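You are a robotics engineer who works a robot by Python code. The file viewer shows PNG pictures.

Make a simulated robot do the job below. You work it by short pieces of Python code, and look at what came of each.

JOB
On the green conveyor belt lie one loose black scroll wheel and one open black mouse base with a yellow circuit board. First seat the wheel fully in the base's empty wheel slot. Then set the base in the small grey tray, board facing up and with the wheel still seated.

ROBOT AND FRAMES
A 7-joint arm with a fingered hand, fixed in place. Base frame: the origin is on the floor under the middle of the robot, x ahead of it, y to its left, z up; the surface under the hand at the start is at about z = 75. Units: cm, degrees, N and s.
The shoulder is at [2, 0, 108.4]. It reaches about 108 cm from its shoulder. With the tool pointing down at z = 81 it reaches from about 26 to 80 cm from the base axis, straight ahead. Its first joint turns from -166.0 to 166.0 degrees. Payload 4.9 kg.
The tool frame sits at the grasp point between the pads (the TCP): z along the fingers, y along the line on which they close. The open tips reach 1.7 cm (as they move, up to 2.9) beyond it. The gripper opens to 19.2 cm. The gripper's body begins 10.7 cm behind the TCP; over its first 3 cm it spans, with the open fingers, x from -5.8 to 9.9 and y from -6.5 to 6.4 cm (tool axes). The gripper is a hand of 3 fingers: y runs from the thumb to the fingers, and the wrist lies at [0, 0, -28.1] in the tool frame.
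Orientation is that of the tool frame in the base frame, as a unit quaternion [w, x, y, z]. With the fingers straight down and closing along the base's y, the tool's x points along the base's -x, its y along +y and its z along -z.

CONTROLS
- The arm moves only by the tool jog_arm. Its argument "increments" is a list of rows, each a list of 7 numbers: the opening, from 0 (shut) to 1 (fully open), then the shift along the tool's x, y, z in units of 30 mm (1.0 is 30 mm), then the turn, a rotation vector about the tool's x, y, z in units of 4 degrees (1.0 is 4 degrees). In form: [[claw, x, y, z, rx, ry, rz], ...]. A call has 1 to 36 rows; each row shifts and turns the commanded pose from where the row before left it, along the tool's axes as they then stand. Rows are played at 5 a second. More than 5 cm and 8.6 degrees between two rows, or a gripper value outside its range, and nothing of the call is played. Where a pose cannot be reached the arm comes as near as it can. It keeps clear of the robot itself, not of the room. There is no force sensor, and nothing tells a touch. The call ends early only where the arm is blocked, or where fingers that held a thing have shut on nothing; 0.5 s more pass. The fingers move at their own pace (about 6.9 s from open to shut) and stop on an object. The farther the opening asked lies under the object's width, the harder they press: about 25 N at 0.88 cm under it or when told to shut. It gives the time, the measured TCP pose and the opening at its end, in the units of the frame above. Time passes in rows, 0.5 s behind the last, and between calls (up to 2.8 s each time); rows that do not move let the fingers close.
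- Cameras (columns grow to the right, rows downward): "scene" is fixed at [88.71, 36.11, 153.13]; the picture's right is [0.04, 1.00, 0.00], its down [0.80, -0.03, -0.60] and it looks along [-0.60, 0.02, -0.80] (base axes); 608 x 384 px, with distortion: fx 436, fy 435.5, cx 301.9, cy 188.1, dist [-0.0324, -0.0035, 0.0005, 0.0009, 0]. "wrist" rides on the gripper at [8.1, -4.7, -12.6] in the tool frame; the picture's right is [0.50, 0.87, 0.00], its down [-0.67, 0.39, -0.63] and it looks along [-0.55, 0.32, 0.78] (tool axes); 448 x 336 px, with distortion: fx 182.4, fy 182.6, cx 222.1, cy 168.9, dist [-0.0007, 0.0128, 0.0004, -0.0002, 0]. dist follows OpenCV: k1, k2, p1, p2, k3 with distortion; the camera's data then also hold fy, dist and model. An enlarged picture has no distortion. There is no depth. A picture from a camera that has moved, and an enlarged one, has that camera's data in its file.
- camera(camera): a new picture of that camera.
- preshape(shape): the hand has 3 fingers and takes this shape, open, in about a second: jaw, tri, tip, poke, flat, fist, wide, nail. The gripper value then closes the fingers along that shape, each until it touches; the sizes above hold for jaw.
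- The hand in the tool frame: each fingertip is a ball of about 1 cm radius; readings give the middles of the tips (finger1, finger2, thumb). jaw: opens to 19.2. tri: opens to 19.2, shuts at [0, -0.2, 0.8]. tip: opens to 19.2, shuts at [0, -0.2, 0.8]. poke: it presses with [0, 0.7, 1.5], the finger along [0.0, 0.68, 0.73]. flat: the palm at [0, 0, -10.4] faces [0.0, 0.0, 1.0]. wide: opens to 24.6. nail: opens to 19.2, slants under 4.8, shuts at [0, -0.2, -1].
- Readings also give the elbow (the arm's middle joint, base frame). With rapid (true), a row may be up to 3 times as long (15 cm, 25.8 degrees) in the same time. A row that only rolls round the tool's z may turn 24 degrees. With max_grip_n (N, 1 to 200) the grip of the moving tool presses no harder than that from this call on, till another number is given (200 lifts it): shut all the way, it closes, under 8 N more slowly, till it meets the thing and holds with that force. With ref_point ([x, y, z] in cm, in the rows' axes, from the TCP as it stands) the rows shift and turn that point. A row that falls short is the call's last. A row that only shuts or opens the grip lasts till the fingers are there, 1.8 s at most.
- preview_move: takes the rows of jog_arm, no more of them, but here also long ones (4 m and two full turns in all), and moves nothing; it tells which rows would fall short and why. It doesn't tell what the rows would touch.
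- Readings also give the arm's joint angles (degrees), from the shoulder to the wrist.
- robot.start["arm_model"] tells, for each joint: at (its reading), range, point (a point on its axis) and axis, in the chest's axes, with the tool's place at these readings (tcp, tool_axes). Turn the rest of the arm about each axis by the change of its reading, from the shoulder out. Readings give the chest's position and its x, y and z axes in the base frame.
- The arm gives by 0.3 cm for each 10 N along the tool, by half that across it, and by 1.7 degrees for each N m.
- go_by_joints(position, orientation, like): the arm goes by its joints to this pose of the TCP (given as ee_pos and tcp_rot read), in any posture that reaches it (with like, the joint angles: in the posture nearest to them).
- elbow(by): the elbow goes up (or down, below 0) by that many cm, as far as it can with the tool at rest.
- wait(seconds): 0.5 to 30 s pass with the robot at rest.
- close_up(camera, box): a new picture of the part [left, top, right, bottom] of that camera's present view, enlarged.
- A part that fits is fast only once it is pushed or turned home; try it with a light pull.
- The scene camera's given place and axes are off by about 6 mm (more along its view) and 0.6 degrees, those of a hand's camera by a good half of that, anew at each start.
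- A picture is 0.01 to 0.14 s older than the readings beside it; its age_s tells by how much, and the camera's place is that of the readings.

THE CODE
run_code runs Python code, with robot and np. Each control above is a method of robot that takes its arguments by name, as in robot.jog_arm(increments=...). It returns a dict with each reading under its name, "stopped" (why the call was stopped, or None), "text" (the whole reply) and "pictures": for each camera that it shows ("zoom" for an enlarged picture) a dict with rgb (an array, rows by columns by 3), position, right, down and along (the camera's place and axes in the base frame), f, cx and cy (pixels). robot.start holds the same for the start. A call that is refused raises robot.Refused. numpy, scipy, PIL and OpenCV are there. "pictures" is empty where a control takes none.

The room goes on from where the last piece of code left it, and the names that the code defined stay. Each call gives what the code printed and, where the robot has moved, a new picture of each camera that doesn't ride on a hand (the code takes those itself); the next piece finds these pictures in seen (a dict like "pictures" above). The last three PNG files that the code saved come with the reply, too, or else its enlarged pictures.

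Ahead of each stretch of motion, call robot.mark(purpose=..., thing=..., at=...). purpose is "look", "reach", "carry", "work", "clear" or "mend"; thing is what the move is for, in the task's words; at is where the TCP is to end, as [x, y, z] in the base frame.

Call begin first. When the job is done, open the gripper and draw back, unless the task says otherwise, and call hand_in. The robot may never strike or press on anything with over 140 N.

Request:
begin()

```text
The code runs in /workdir/runs/start0.
clock: 0.0
ee_pos: [34.18, 36.35, 98.71]
tcp_rot: [-0.001, 0.0, 1.0, 0.001]
finger_gap: 19.2
shape: jaw
fingertips: [[9.15, 5.27, 0.78], [-9.11, 5.25, 0.88], [0.04, -10.65, 0.8]]
joint angles: [-56.8, 1.7, 13.2, 103.2, 0.0, 61.8, -33.2]
elbow: [6.97, 7.57, 142.92]
chest position: [0.21, -0.09, 108.65]
chest axes: [[1.0, 0.0004, -0.001], [-0.0004, 1.0, 0.001], [0.001, -0.001, 1.0]]
at 0 s; pictures: scene
```

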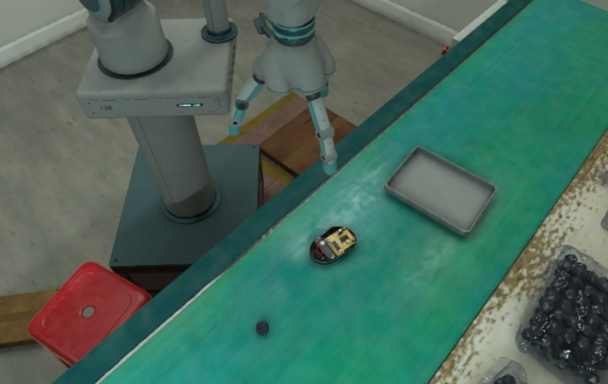

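```python
import numpy as np, cv2, json
from PIL import Image
print(robot.start.keys())
print(robot.start['text'])
print(robot.start['arm_model'])
p=robot.start['pictures']['scene']
print({k:v for k,v in p.items() if k!='rgb'})
def save(p,name,s=1):
    im=Image.fromarray(p['rgb'].astype(np.uint8))
    if s!=1: im=im.resize((int(im.width*s),int(im.height*s)),Image.LANCZOS)
    im.save(name)
r=robot.close_up(camera='scene',box=[295,215,375,275]); zb=r['pictures']['zoom']; print(r['text']); print({k:v for k,v in zb.items() if k!='rgb'}, zb['rgb'].shape)
save(zb,'zb.png')
r=robot.close_up(camera='scene',box=[232,305,292,350]); zw=r['pictures']['zoom'];save(zw,'zw.png')
r=robot.camera(camera='wrist'); w0=r['pictures']['wrist'];save(w0,'w0.png',2)
print({k:v for k,v in w0.items() if k!='rgb'})
```

```text
dict_keys(['stopped', 'text', 'clock', 'ee_pos', 'tcp_rot', 'finger_gap', 'shape', 'fingertips', 'joint angles', 'elbow', 'chest position', 'chest axes', 'pictures', 'arm_model'])
clock: 0.0
ee_pos: [34.18, 36.35, 98.71]
tcp_rot: [-0.001, 0.0, 1.0, 0.001]
finger_gap: 19.2
shape: jaw
fingertips: [[9.15, 5.27, 0.78], [-9.11, 5.25, 0.88], [0.04, -10.65, 0.8]]
joint angles: [-56.8, 1.7, 13.2, 103.2, 0.0, 61.8, -33.2]
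elbow: [6.97, 7.57, 142.92]
chest position: [0.21, -0.09, 108.65]
chest axes: [[1.0, 0.0004, -0.001], [-0.0004, 1.0, 0.001], [0.001, -0.001, 1.0]]
{'at': [-56.82, 1.7, 13.25, 103.24, -0.01, 61.82, -33.2], 'range': [[-164.0, 164.0], [-84.0, 118.0], [-26.0, 95.0], [2.0, 147.0], [-164.0, 164.0], [-115.0, 115.0], [-172.0, 172.0]], 'point': [[1.91, 0.09, -17.6], [1.89, 0.11, -0.25], [2.17, 0.57, 17.82], [6.8, 7.7, 34.28], [14.33, 19.21, 31.4], [33.87, 36.59, 17.87], [33.88, 36.58, 10.87]], 'axis': [[0.001, -0.001, -1.0], [-0.837, 0.5473, -0.0014], [-0.837, 0.5473, -0.0014], [-0.837, 0.5473, -0.0014], [0.4829, 0.7373, -0.4725], [-0.837, 0.5472, -0.0015], [0.0011, -0.001, -1.0]], 'slides': [False, False, False, False, False, False, False], 'tcp': [33.9, 36.56, -10.24], 'tool_axes': [[-1.0, -0.0005, -0.0011], [-0.0005, 1.0, -0.001], [0.0011, -0.001, -1.0]]}
{'position': array([ 88.71,  36.11, 153.13]), 'right': array([0.0364, 0.9993, 0.    ]), 'down': array([ 0.8018, -0.0292, -0.5969]), 'along': array([-0.5965,  0.0217, -0.8023]), 'f': 436.0, 'cx': 301.9, 'cy': 188.1, 'fy': 435.5, 'dist': array([-0.0324, -0.0035,  0.0005,  0.0009,  0.    ]), 'model': 'radial', 'age_s': 0.127}
6.38 times; it has an f, cx and cy of its own
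{'position': array([ 88.71,  36.11, 153.13]), 'right': array([0.0364, 0.9993, 0.    ]), 'down': array([ 0.8018, -0.0292, -0.5969]), 'along': array([-0.5965,  0.0217, -0.8023]), 'f': 2780.3, 'cx': 92.5, 'cy': -171.9, 'age_s': 0.127} (384, 608, 3)
{'position': array([ 25.94,  31.56, 111.18]), 'right': array([-0.5004,  0.8657,  0.0026]), 'down': array([0.6721, 0.3866, 0.6314]), 'along': array([ 0.5457,  0.3178, -0.7754]), 'f': 182.4, 'cx': 222.1, 'cy': 168.9, 'fy': 182.6, 'dist': array([-0.0007,  0.0128,  0.0004, -0.0002,  0.    ]), 'model': 'radial', 'age_s': 0.123}
at 0 s; pictures: zb.png, zw.png, w0.png
```

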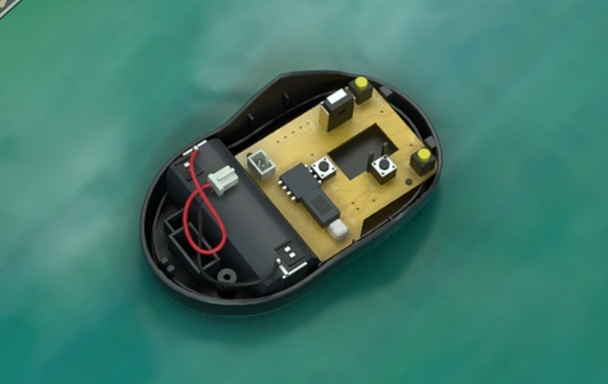

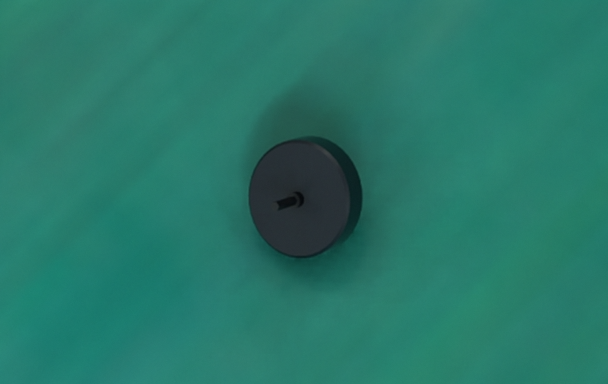

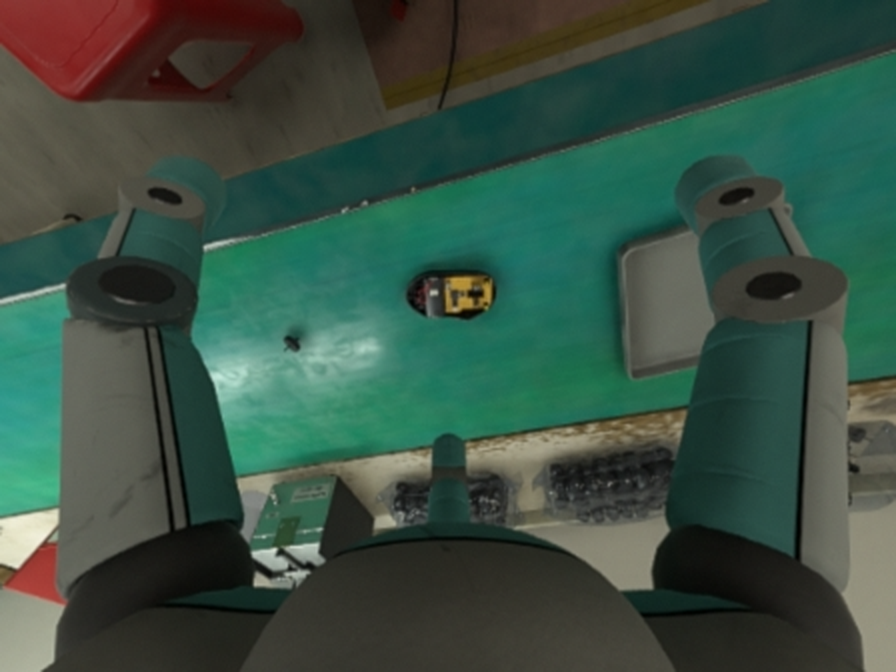

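```python
def cu(cam,box,name=None,s=1):
    r=robot.close_up(camera=cam,box=[float(b) for b in box]); p=r['pictures']['zoom']
    if name: save(p,name,s)
    return p
def info(p): print({k:(np.round(v,4).tolist() if isinstance(v,np.ndarray) else v) for k,v in p.items() if k!='rgb'}, p['rgb'].shape)
wb=cu('wrist',[195,125,255,170],'wb.png',2.5); info(wb)
ww=cu('wrist',[126,157,166,187],'ww.png',2); info(ww)
zb2=cu('scene',[322,222,362,252],'zb2.png',2); info(zb2)
```

```text
{'position': [25.94, 31.56, 111.18], 'right': [-0.5004, 0.8657, 0.0026], 'down': [0.6721, 0.3866, 0.6314], 'along': [0.5457, 0.3178, -0.7754], 'f': 1349.0, 'cx': 202.4, 'cy': 324.3, 'age_s': 0.123} (333, 448, 3)
{'position': [25.94, 31.56, 111.18], 'right': [-0.5004, 0.8657, 0.0026], 'down': [0.6721, 0.3866, 0.6314], 'along': [0.5457, 0.3178, -0.7754], 'f': 2027.1, 'cx': 1068.9, 'cy': 132.1, 'age_s': 0.123} (333, 448, 3)
{'position': [88.71, 36.11, 153.13], 'right': [0.0364, 0.9993, 0.0], 'down': [0.8018, -0.0292, -0.5969], 'along': [-0.5965, 0.0217, -0.8023], 'f': 5568.5, 'cx': -208.7, 'cy': -433.5, 'age_s': 0.127} (384, 608, 3)
at 0 s; pictures: wb.png, ww.png, zb2.png
```

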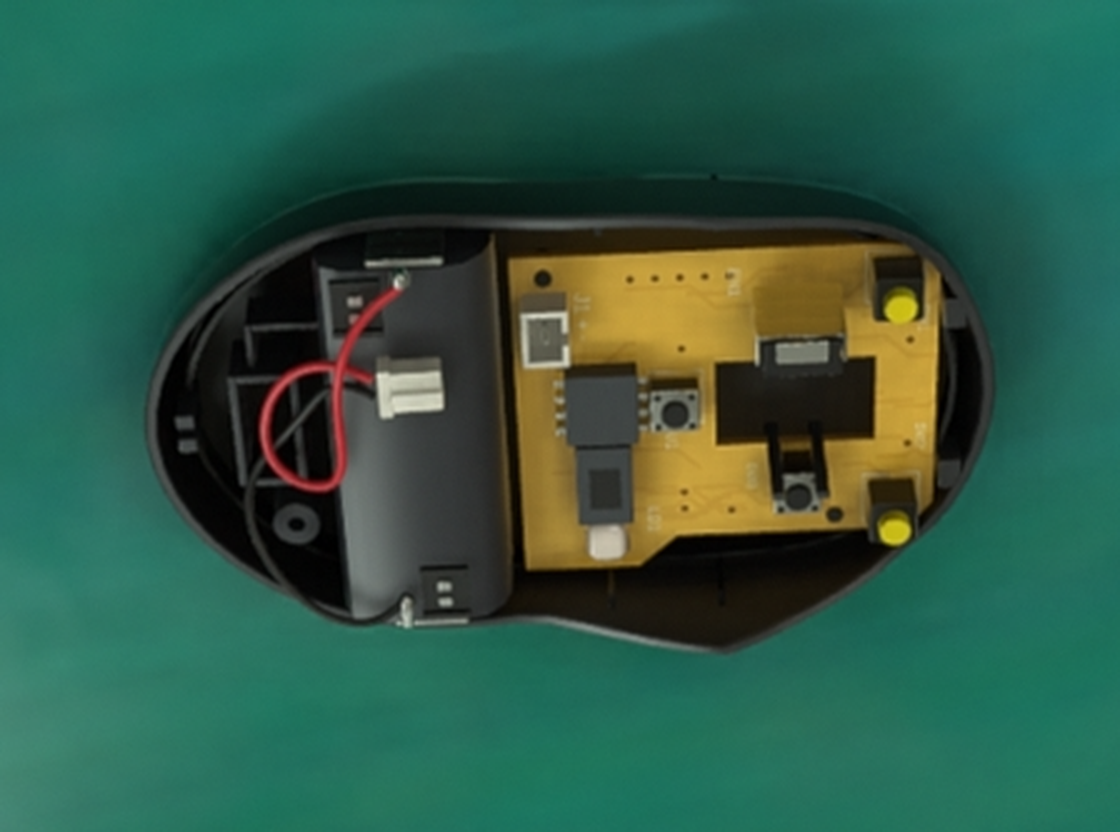

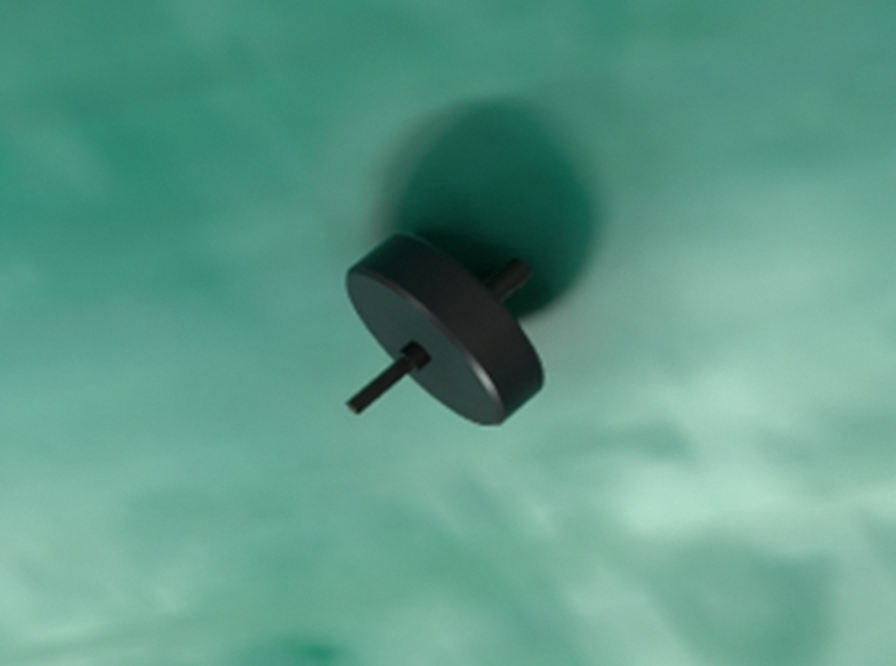

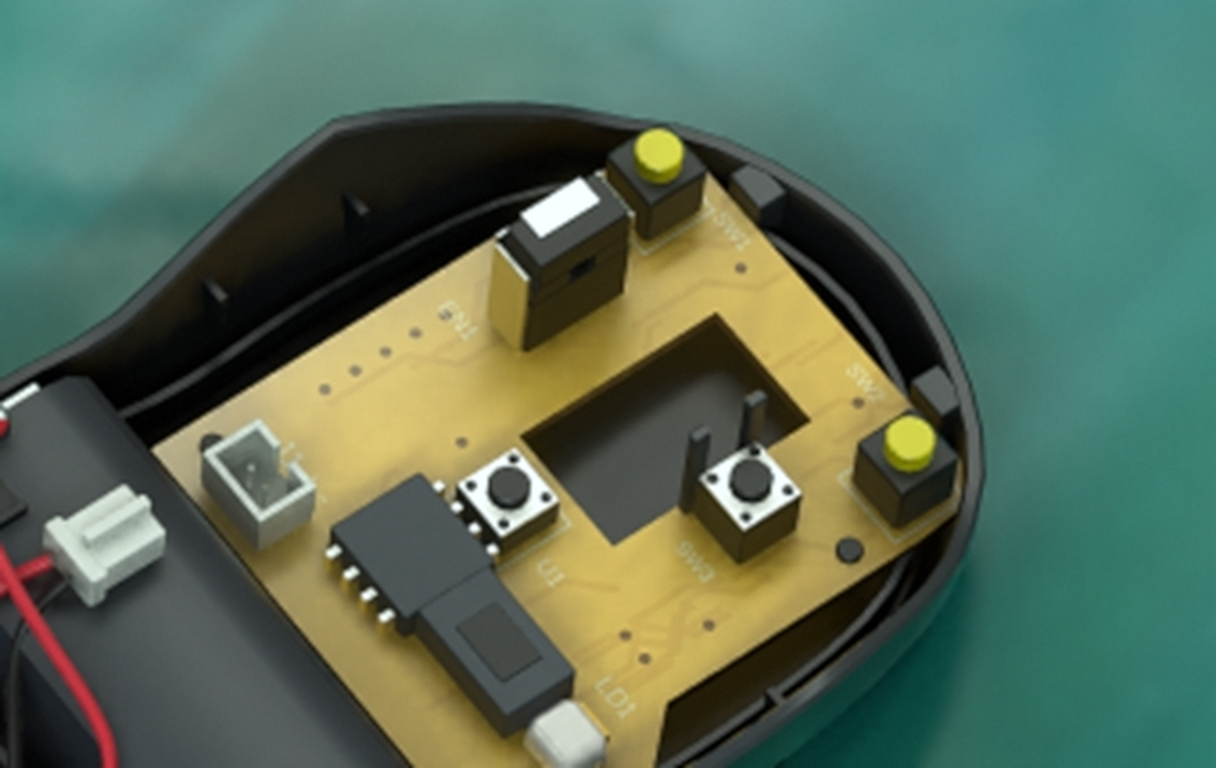

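```python
from scipy.spatial.transform import Rotation as Rot
from scipy.optimize import least_squares
np.set_printoptions(precision=3,suppress=True,linewidth=150)
def unit(v): v=np.array(v,float); return v/np.linalg.norm(v)
def ray(p,uv,s=1):
    u=(uv[0]+0.5)/s-0.5; v=(uv[1]+0.5)/s-0.5
    if 'dist' in p:
        K=np.array([[p['f'],0,p['cx']],[0,p['fy'],p['cy']],[0,0,1]])
        x,y=cv2.undistortPoints(np.array([[[u,v]]],float),K,p['dist'])[0,0]
    else: x=(u-p['cx'])/p['f']; y=(v-p['cy'])/p['f']
    return np.array(p['position'],float), unit(p['along']+x*p['right']+y*p['down'])
def tri(rays):
    A=np.zeros((3,3));b=np.zeros(3)
    for o,d in rays:
        M=np.eye(3)-np.outer(d,d);A+=M;b+=M@o
    X=np.linalg.solve(A,b)
    return X,[round(float(np.linalg.norm(np.cross(X-o,d))),3) for o,d in rays]
def onz(r,z): o,d=r; return o+d*(z-o[2])/d[2]
def proj(p,X,s=1):
    X=np.atleast_2d(X)-p['position']
    z=X@p['along']; u=p['cx']+p['f']*(X@p['right'])/z; v=p['cy']+p['f']*(X@p['down'])/z
    return (np.stack([u,v],1)+0.5)*s-0.5
pts={'sw1':((659,149),(901,308)),'sw2':((909,437),(895,530)),'sw3':((751,477),(799,497)),'mid':((509,485),(675,414)),
'c1':((716,313),(875,356)),'c2':((810,421),(874,436)),'c3':((613,545),(717,444)),'c4':((521,437),(716,363)),'enc':((560,207),(802,352)),
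'postF':((755,396),(815,427)),'postB':((698,432),(771,429)),'screw':((849,549),(835,514))}
for k,(a,b) in pts.items():
    print(k,*tri([ray(zb2,a,2),ray(wb,b,2.5)]))
print('thin tip',*tri([ray(zw,(279,205)),ray(ww,(354,407),2)]))
print('hub',*tri([ray(zw,(299,199)),ray(ww,(418,353),2)]))
zw2=cu('scene',[247,318,277,338],'zw2.png',2); info(zw2)
zt=cu('scene',[375,135,505,245],'zt.png',2); info(zt)
zh=cu('scene',[205,20,375,190],'zh.png',2); info(zh)
```

```text
sw1 [41.739 46.45  75.644] [0.117, 0.117]
sw2 [44.477 48.206 75.638] [0.102, 0.102]
sw3 [44.727 46.924 75.52 ] [0.105, 0.105]
mid [44.587 45.009 75.271] [0.115, 0.115]
c1 [42.825 46.878 74.857] [0.111, 0.111]
c2 [43.835 47.546 74.82 ] [0.109, 0.109]
c3 [44.923 45.855 74.85 ] [0.102, 0.102]
c4 [43.909 45.202 74.853] [0.105, 0.105]
enc [42.59  45.528 76.205] [0.118, 0.118]
postF [43.886 46.872 75.203] [0.313, 0.313]
postB [44.191 46.395 75.201] [0.3, 0.3]
screw [45.051 47.738 74.885] [0.099, 0.099]
thin tip [62.5   29.345 76.24 ] [0.083, 0.083]
hub [62.12  29.709 75.457] [0.074, 0.074]
{'position': [88.71, 36.11, 153.13], 'right': [0.0364, 0.9993, 0.0], 'down': [0.8018, -0.0292, -0.5969], 'along': [-0.5965, 0.0217, -0.8023], 'f': 6626.5, 'cx': 913.2, 'cy': -1943.8, 'age_s': 0.127} (384, 608, 3)
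{'position': [88.71, 36.11, 153.13], 'right': [0.0364, 0.9993, 0.0], 'down': [0.8018, -0.0292, -0.5969], 'along': [-0.5965, 0.0217, -0.8023], 'f': 1510.6, 'cx': -177.0, 'cy': 185.5, 'age_s': 0.127} (384, 608, 3)
{'position': [88.71, 36.11, 153.13], 'right': [0.0364, 0.9993, 0.0], 'down': [0.8018, -0.0292, -0.5969], 'along': [-0.5965, 0.0217, -0.8023], 'f': 975.9, 'cx': 331.0, 'cy': 379.6, 'age_s': 0.127} (384, 608, 3)
at 0 s; pictures: zw2.png, zt.png, zh.png
```

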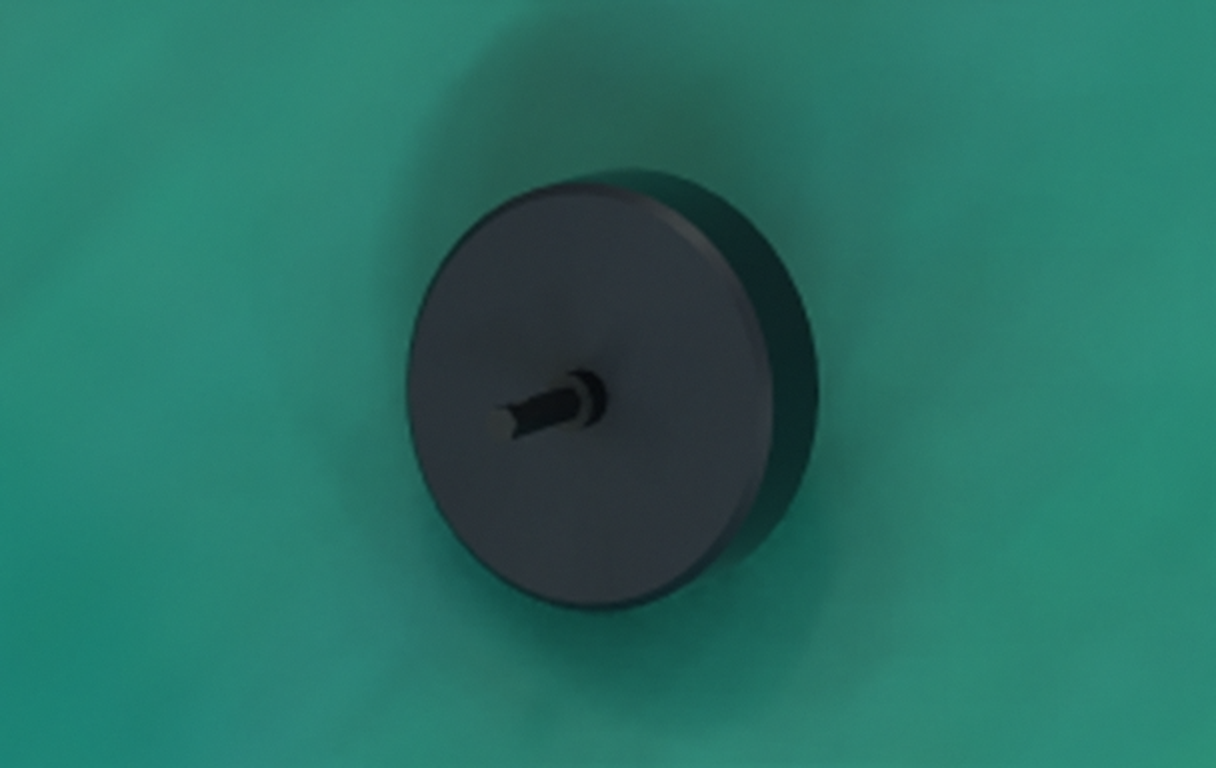

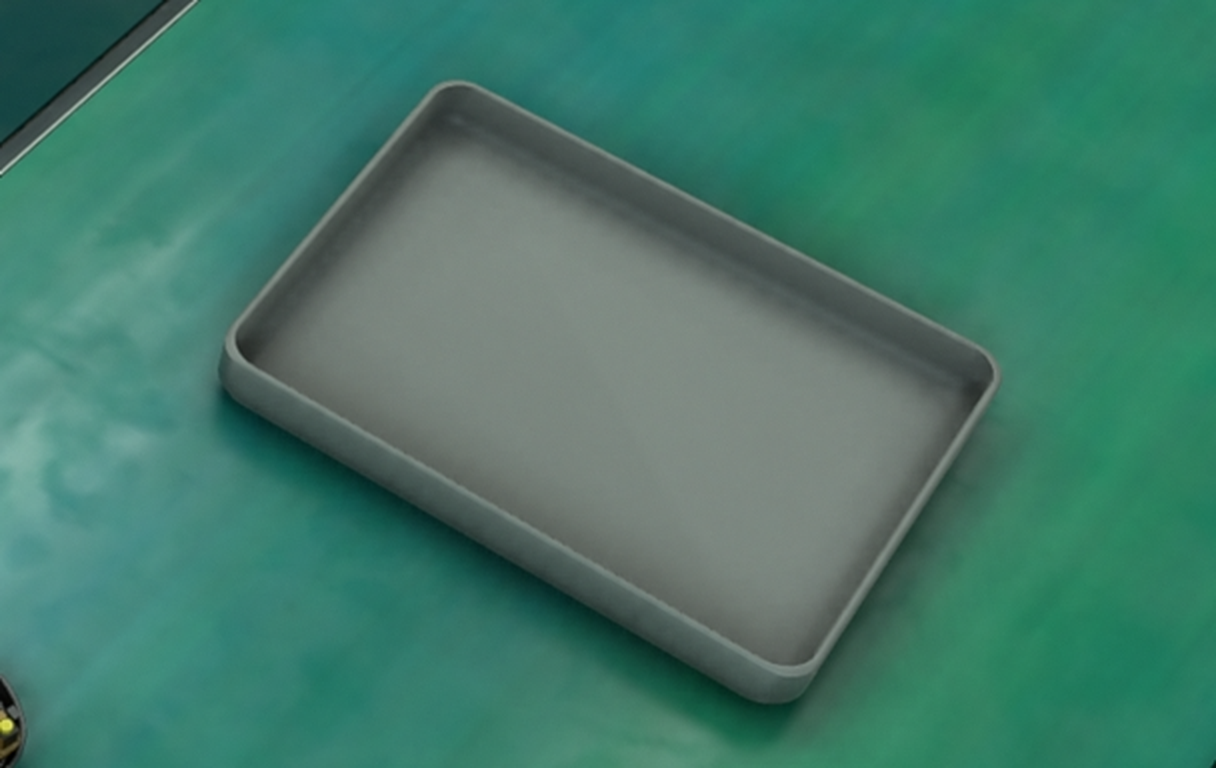

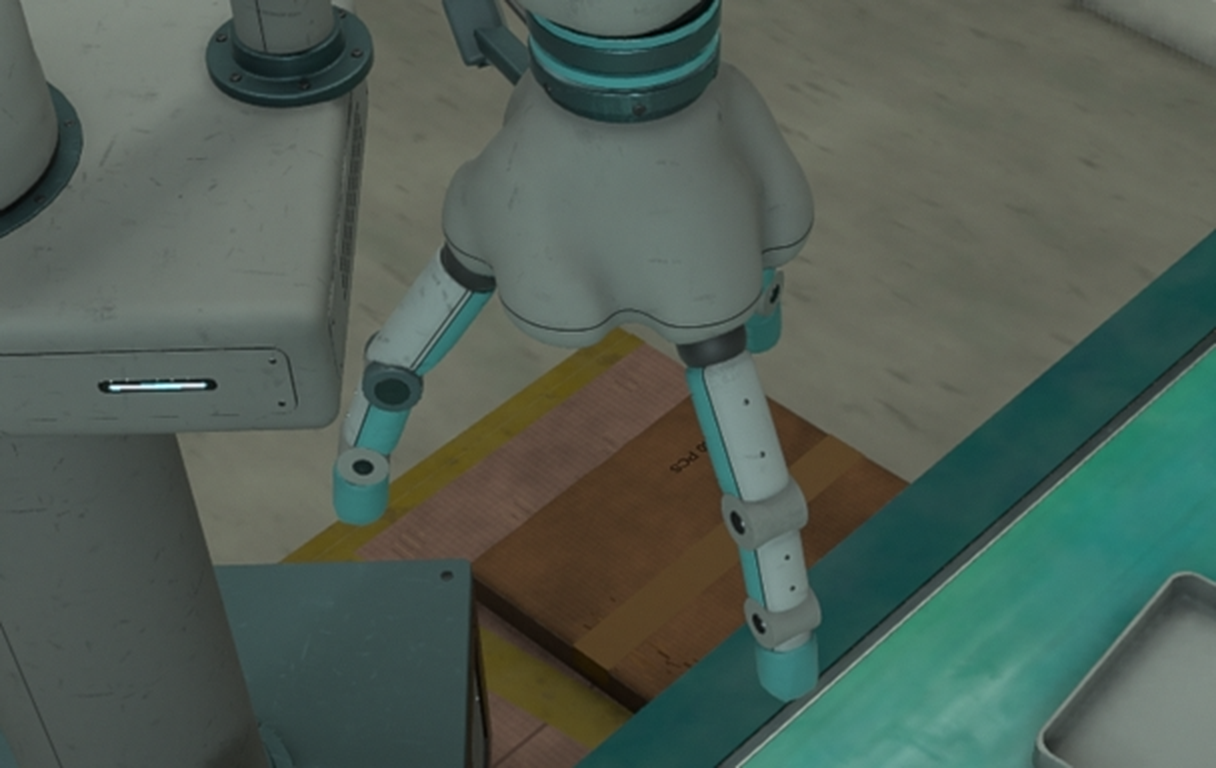

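```python
def cua(cam,box,n=4):
    ps=[cu(cam,box) for _ in range(n)]
    p=dict(ps[0]); p['rgb']=np.mean([q['rgb'].astype(float) for q in ps],0); return p
def show(p,name,s=2,g=0.6,crop=None):
    a=255*(np.clip(p['rgb'],0,255)/255.)**g
    im=Image.fromarray(a.astype(np.uint8)); im=im.resize((int(im.width*s),int(im.height*s)),Image.BICUBIC)
    if crop: im=im.crop(crop)
    im.save(name); return im
ze=cua('scene',[330,225,356,243]); show(ze,'ze.png',2); info(ze)
we=cua('wrist',[228,136,250,156]); show(we,'we.png',2.5); info(we)
wf=cua('wrist',[40,65,130,135],1); show(wf,'wf.png',2,0.8)
```

```text
{'position': [88.71, 36.11, 153.13], 'right': [0.0364, 0.9993, 0.0], 'down': [0.8018, -0.0292, -0.5969], 'along': [-0.5965, 0.0217, -0.8023], 'f': 6626.5, 'cx': -321.4, 'cy': -507.0, 'age_s': 0.127} (384, 608, 3)
{'position': [25.94, 31.56, 111.18], 'right': [-0.5004, 0.8657, 0.0026], 'down': [0.6721, 0.3866, 0.6314], 'along': [0.5457, 0.3178, -0.7754], 'f': 2884.8, 'cx': -43.6, 'cy': 527.9, 'age_s': 0.123} (333, 448, 3)
at 0 s; pictures: ze.png, we.png, wf.png
```

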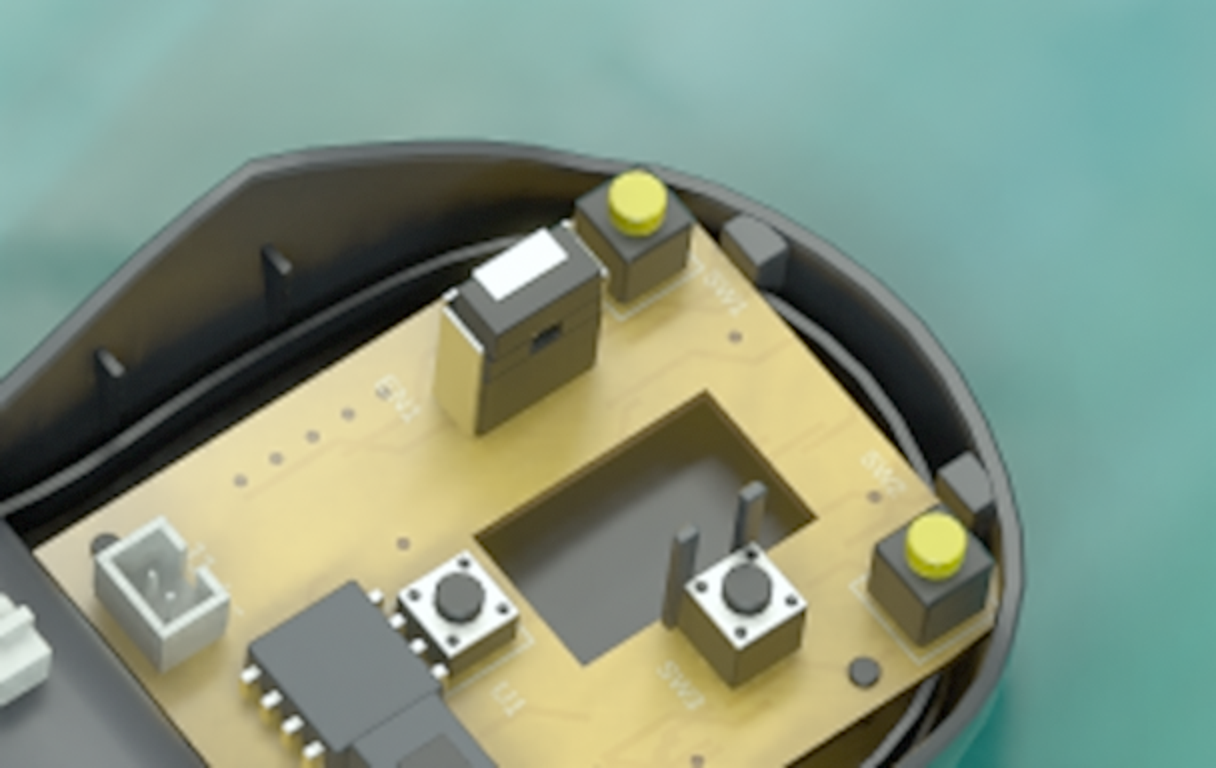

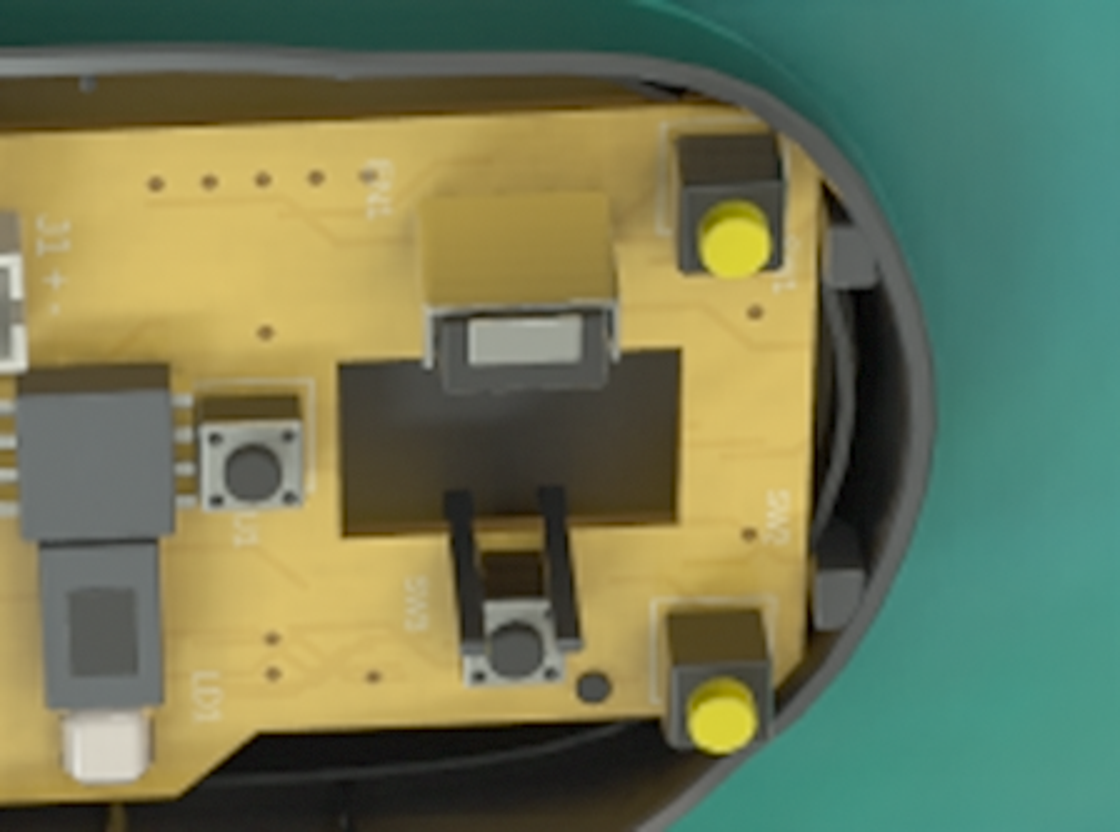

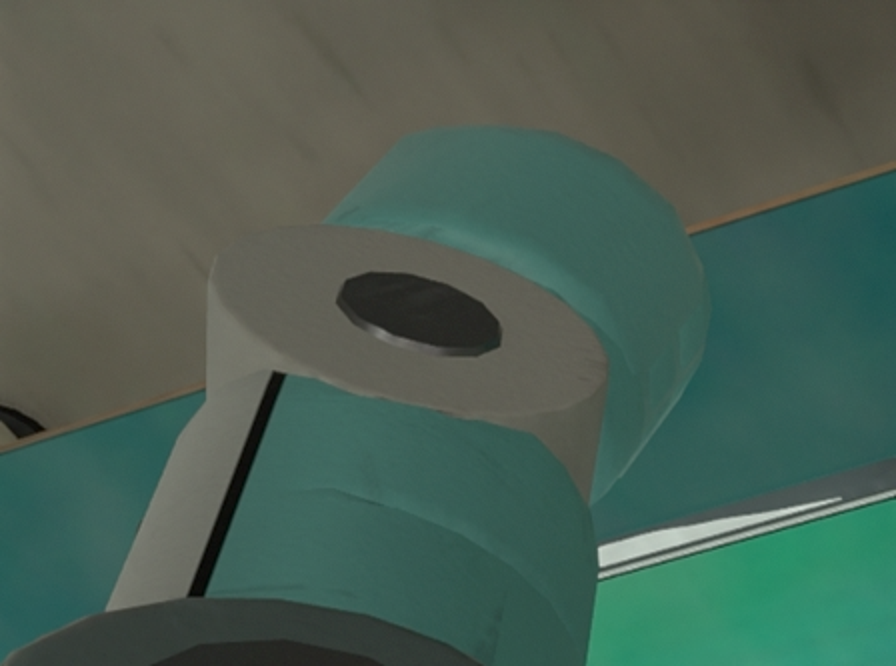

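```python
P2={'c1':((707,390),(681,348)),'c2':((817,518),(678,521)),'c3':((584,666),(343,536)),'c4':((473,538),(338,363)),
'sw1':((637,197),(735,246)),'sw2':((936,540),(722,722)),'sw3':((747,585),(516,652)),'mid':((459,594),(252,474)),
'encA':((600,271),(607,386)),'encB':((495,336),(442,392)),'encW':((520,264),(524,341)),'postF':((752,490),(569,642)),'postB':((685,533),(472,646)),
'v1':((735,337),(755,313)),'v2':((874,496),(749,535)),'v3':((403,544),(265,332)),'v4':((240,481),(155,184)),'v5':((348,414),(316,178))}
X2={}
for k,(a,b) in P2.items():
    X2[k],e=tri([ray(ze,a,2),ray(we,b,2.5)])
    X2[k+'_e']=e
O=np.mean([X2[k] for k in ['c1','c2','c3','c4']],0)
fw=X2['c1']+X2['c2']-X2['c3']-X2['c4']; fw[2]=0; fw=unit(fw); up=np.array([0,0,1.]); ax=np.cross(up,fw)
print(O,fw,ax,np.degrees(np.arctan2(ax[1],ax[0])))
M=np.stack([fw,ax,up],1)
for k in P2: print(k,(X2[k]-O)@M,X2[k+'_e'])
# scene only
Os=np.mean([onz(ray(ze,P2[k][0],2),O[2]) for k in ['c1','c2','c3','c4']],0)
for n,uv in {'encbotB':(480,435),'encbotA':(594,364),'postBbot':(668,630),'sw3bot':(735,688)}.items():
    print(n,(onz(ray(ze,uv,2),O[2])-Os)@M)
def onplane(r,p0,n): o,d=r; return o+d*((p0-o)@n)/(d@n)
for aa in (1.2,1.25,1.3):
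  for n,uv in {'h1':(531,340),'h2':(562,322),'h3':(560,338),'h4':(530,356),'A':(600,271),'B':(495,336)}.items():
    print(aa,n,(onplane(ray(ze,uv,2),Os+aa*ax,ax)-Os)@M)
```

```text
[43.877 46.373 74.857] [-0.541  0.841  0.   ] [-0.841 -0.541  0.   ] -147.21765289047724
c1 [1.002 0.604 0.006] [0.108, 0.108]
c2 [ 1.005 -0.604 -0.011] [0.101, 0.101]
c3 [-0.996 -0.604 -0.001] [0.099, 0.099]
c4 [-1.011  0.604  0.006] [0.103, 0.103]
sw1 [1.216 1.746 0.787] [0.108, 0.108]
sw2 [ 1.211 -1.516  0.786] [0.097, 0.097]
sw3 [-0.007 -1.021  0.691] [0.102, 0.102]
mid [-1.535  0.136  0.441] [0.109, 0.109]
encA [0.437 1.195 1.318] [0.088, 0.088]
encB [-0.48   1.199  1.329] [0.107, 0.107]
encW [-0.016  1.532  1.365] [0.112, 0.112]
postF [ 0.272 -0.655  1.154] [0.106, 0.106]
postB [-0.296 -0.656  1.151] [0.104, 0.104]
v1 [1.424 0.823 0.005] [0.104, 0.104]
v2 [ 1.422 -0.704  0.016] [0.096, 0.096]
v3 [-1.433  0.837  0.011] [0.106, 0.106]
v4 [-2.047  1.859  0.017] [0.11, 0.11]
v5 [-1.123  1.855  0.017] [0.107, 0.107]
encbotB [-0.477  1.213  0.   ]
encbotA [0.505 1.21  0.   ]
postBbot [-0.366 -0.711  0.   ]
sw3bot [-0.273 -1.318  0.   ]
1.2 h1 [-0.133  1.2    0.944]
1.2 h2 [0.135 1.2   0.924]
1.2 h3 [0.137 1.2   0.712]
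1.2 h4 [-0.121  1.2    0.722]
1.2 A [0.423 1.2   1.315]
1.2 B [-0.473  1.2    1.322]
1.25 h1 [-0.083  1.25   0.828]
1.25 h2 [0.184 1.25  0.808]
1.25 h3 [0.187 1.25  0.595]
1.25 h4 [-0.072  1.25   0.606]
1.25 A [0.474 1.25  1.2  ]
1.25 B [-0.424  1.25   1.207]
1.3 h1 [-0.034  1.3    0.712]
1.3 h2 [0.234 1.3   0.692]
1.3 h3 [0.237 1.3   0.479]
1.3 h4 [-0.023  1.3    0.49 ]
1.3 A [0.524 1.3   1.084]
1.3 B [-0.375  1.3    1.091]
at 0 s; pictures: none, as the robot has not moved
```

```python
from scipy import ndimage as ndi
from scipy.spatial import ConvexHull
zw3=cua('scene',[247,318,277,338]); ww3=cua('wrist',[133,162,159,182])
def contour(p,thr=None,S=4):
    a=p['rgb'].astype(np.float32); g=a[...,1]
    g=cv2.resize(g,None,fx=S,fy=S,interpolation=cv2.INTER_CUBIC)
    gr=cv2.resize(a[...,1]-a[...,0],None,fx=S,fy=S,interpolation=cv2.INTER_CUBIC)
    m=((g<thr[0])&(gr<thr[1])).astype(np.uint8)
    cs,_=cv2.findContours(m,cv2.RETR_EXTERNAL,cv2.CHAIN_APPROX_NONE)
    c=max(cs,key=cv2.contourArea)[:,0,:].astype(float)
    return (c[::8]+0.5)/S-0.5
c1=contour(zw3,(78,60)); c2=contour(ww3,(100,38))
th=np.linspace(0,2*np.pi,72,endpoint=False)
def circ(C,n,r):
    u=unit(np.cross(n,[0.3,0.5,0.81])); v=np.cross(n,u)
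    return C+r*(np.outer(np.cos(th),u)+np.outer(np.sin(th),v))
def parts(C,n,d):
    R,w,Lt,rt,Lk,rk,Lh=d; ch=0.04
    return [np.vstack([circ(C+n*(w/2-ch),n,R),circ(C-n*(w/2-ch),n,R),circ(C+n*w/2,n,R-ch),circ(C-n*w/2,n,R-ch)]),
            np.vstack([circ(C,n,rt),circ(C+n*Lt,n,rt)]),np.vstack([circ(C+n*Lh,n,rk),circ(C-n*Lk,n,rk)])]
def sd(p,prts,c):
    ds=[]
    for q in prts:
        h=ConvexHull(proj(p,q)); ds.append((c@h.equations[:,:2].T+h.equations[:,2]).max(1))
    return np.min(ds,0)
def sph(a,b): return np.array([np.sin(a)*np.cos(b),np.sin(a)*np.sin(b),np.cos(a)])
def res(x):
    C=x[:3];n=sph(x[3],x[4]);d=list(x[5:11])+[0.45]
    return np.concatenate([sd(zw3,parts(C+x[11]*zw3['right'],n,d),c1),sd(ww3,parts(C,n,d),c2)])
x0=np.array([62,29.85,75.15,0.6,-0.76,1.2,0.65,1.3,0.085,1.1,0.15,0])
s=least_squares(res,x0,loss='soft_l1',f_scale=0.5); print(s.x,np.degrees(s.x[3:5]),np.std(s.fun))
def overlay(p,prts,name,s=2,g=0.6,c=None,extra=None):
    im=np.array(show(p,name,s,g)).copy()
    for q in prts:
        uv=proj(p,q,s); h=ConvexHull(uv); cv2.polylines(im,[np.round(uv[h.vertices]*16).astype(np.int32)],True,(255,0,0),1,cv2.LINE_AA,4)
    if c is not None:
        for u in c: cv2.circle(im,tuple(np.round((u+0.5)*s-0.5).astype(int).tolist()),1,(255,255,0),-1)
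    Image.fromarray(im).save(name)
x=s.x; xw0=x.copy()
overlay(zw3,parts(x[:3]+x[11]*zw3['right'],sph(x[3],x[4]),list(x[5:11])+[.45]),'o1.png',c=c1)
overlay(ww3,parts(x[:3],sph(x[3],x[4]),list(x[5:11])+[.45]),'o2.png',c=c2)
zf=cua('scene',[310,140,350,180],2); show(zf,'zf.png',2,0.8)
```

```text
[61.963 29.783 75.11   0.586 -0.782  1.235  0.625  1.38   0.097  1.085  0.627  0.107] [ 33.573 -44.788] 3.643357066618909
at 0 s; pictures: o1.png, o2.png, zf.png
```

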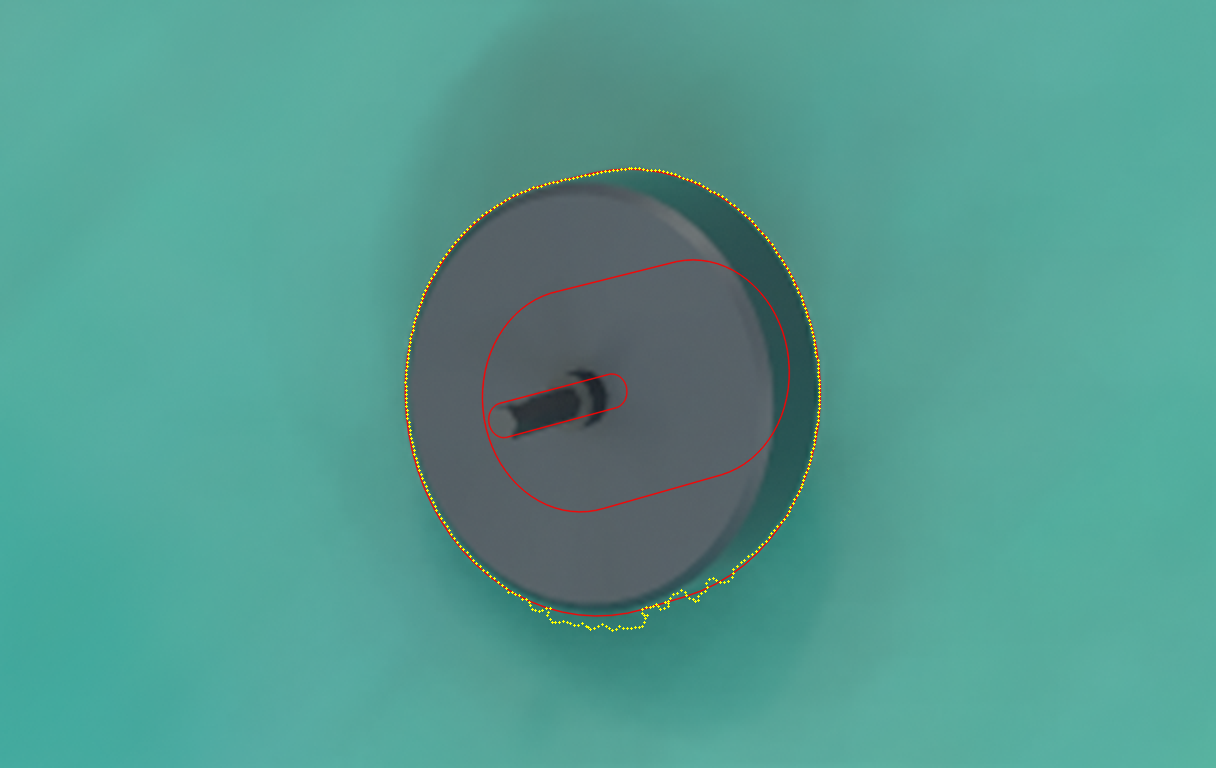

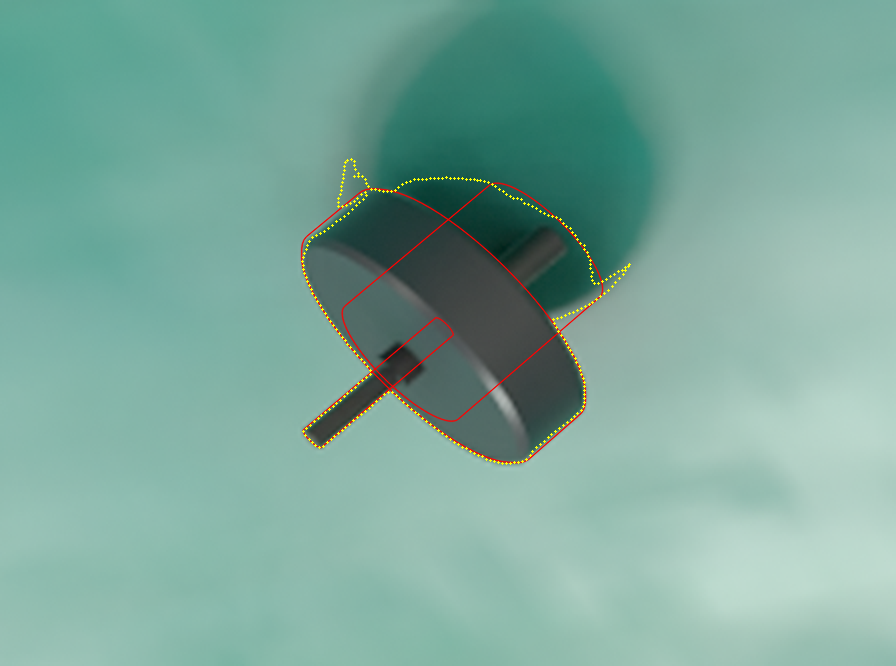

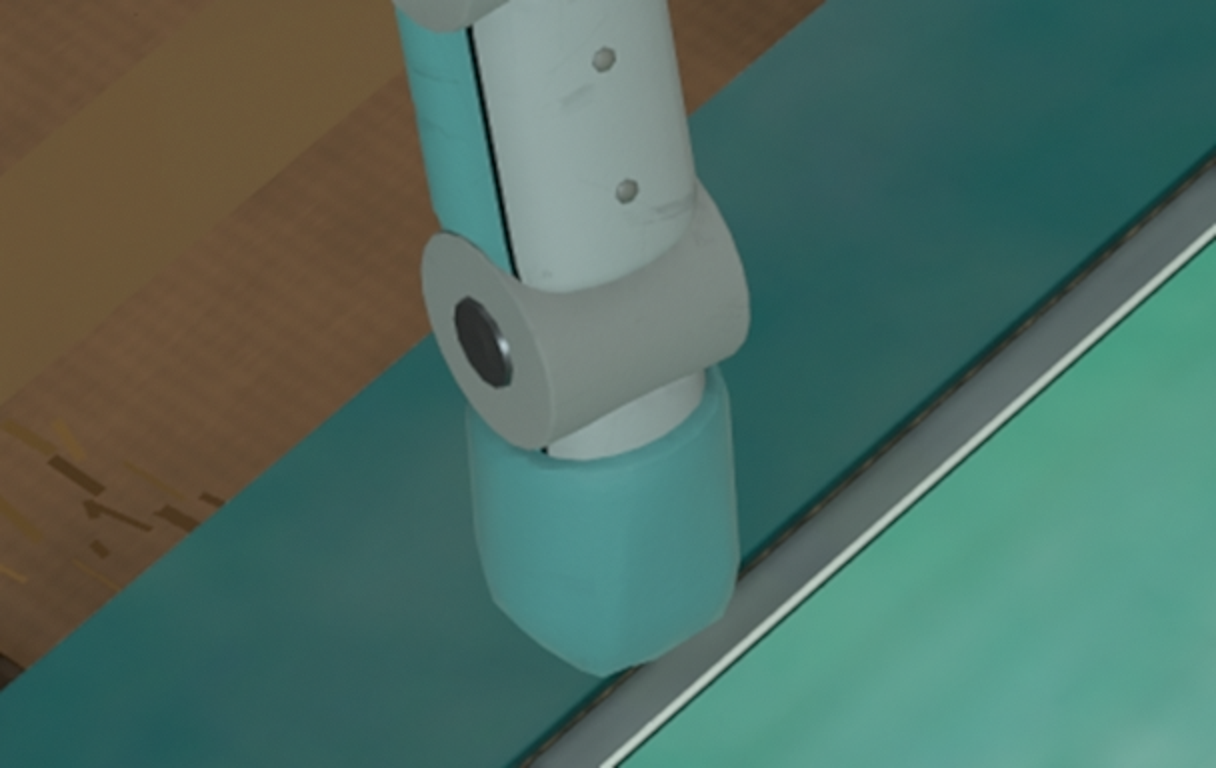

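```python
zth=cua('scene',[220,112,252,140],3); show(zth,'zth.png',2,0.8); info(zth)
wf2=cua('wrist',[205,212,245,245],3); show(wf2,'wf2.png',2,0.8); info(wf2)
zf1=cua('scene',[308,78,340,102],3); show(zf1,'zf1.png',2,0.7)
```

```text
{'position': [88.71, 36.11, 153.13], 'right': [0.0364, 0.9993, 0.0], 'down': [0.8018, -0.0292, -0.5969], 'along': [-0.5965, 0.0217, -0.8023], 'f': 5951.9, 'cx': 1205.3, 'cy': 1042.7, 'age_s': 0.127} (384, 608, 3)
{'position': [25.94, 31.56, 111.18], 'right': [-0.5004, 0.8657, 0.0026], 'down': [0.6721, 0.3866, 0.6314], 'along': [0.5457, 0.3178, -0.7754], 'f': 1842.9, 'cx': 194.5, 'cy': -435.1, 'age_s': 0.123} (333, 448, 3)
at 0 s; pictures: zth.png, wf2.png, zf1.png
```

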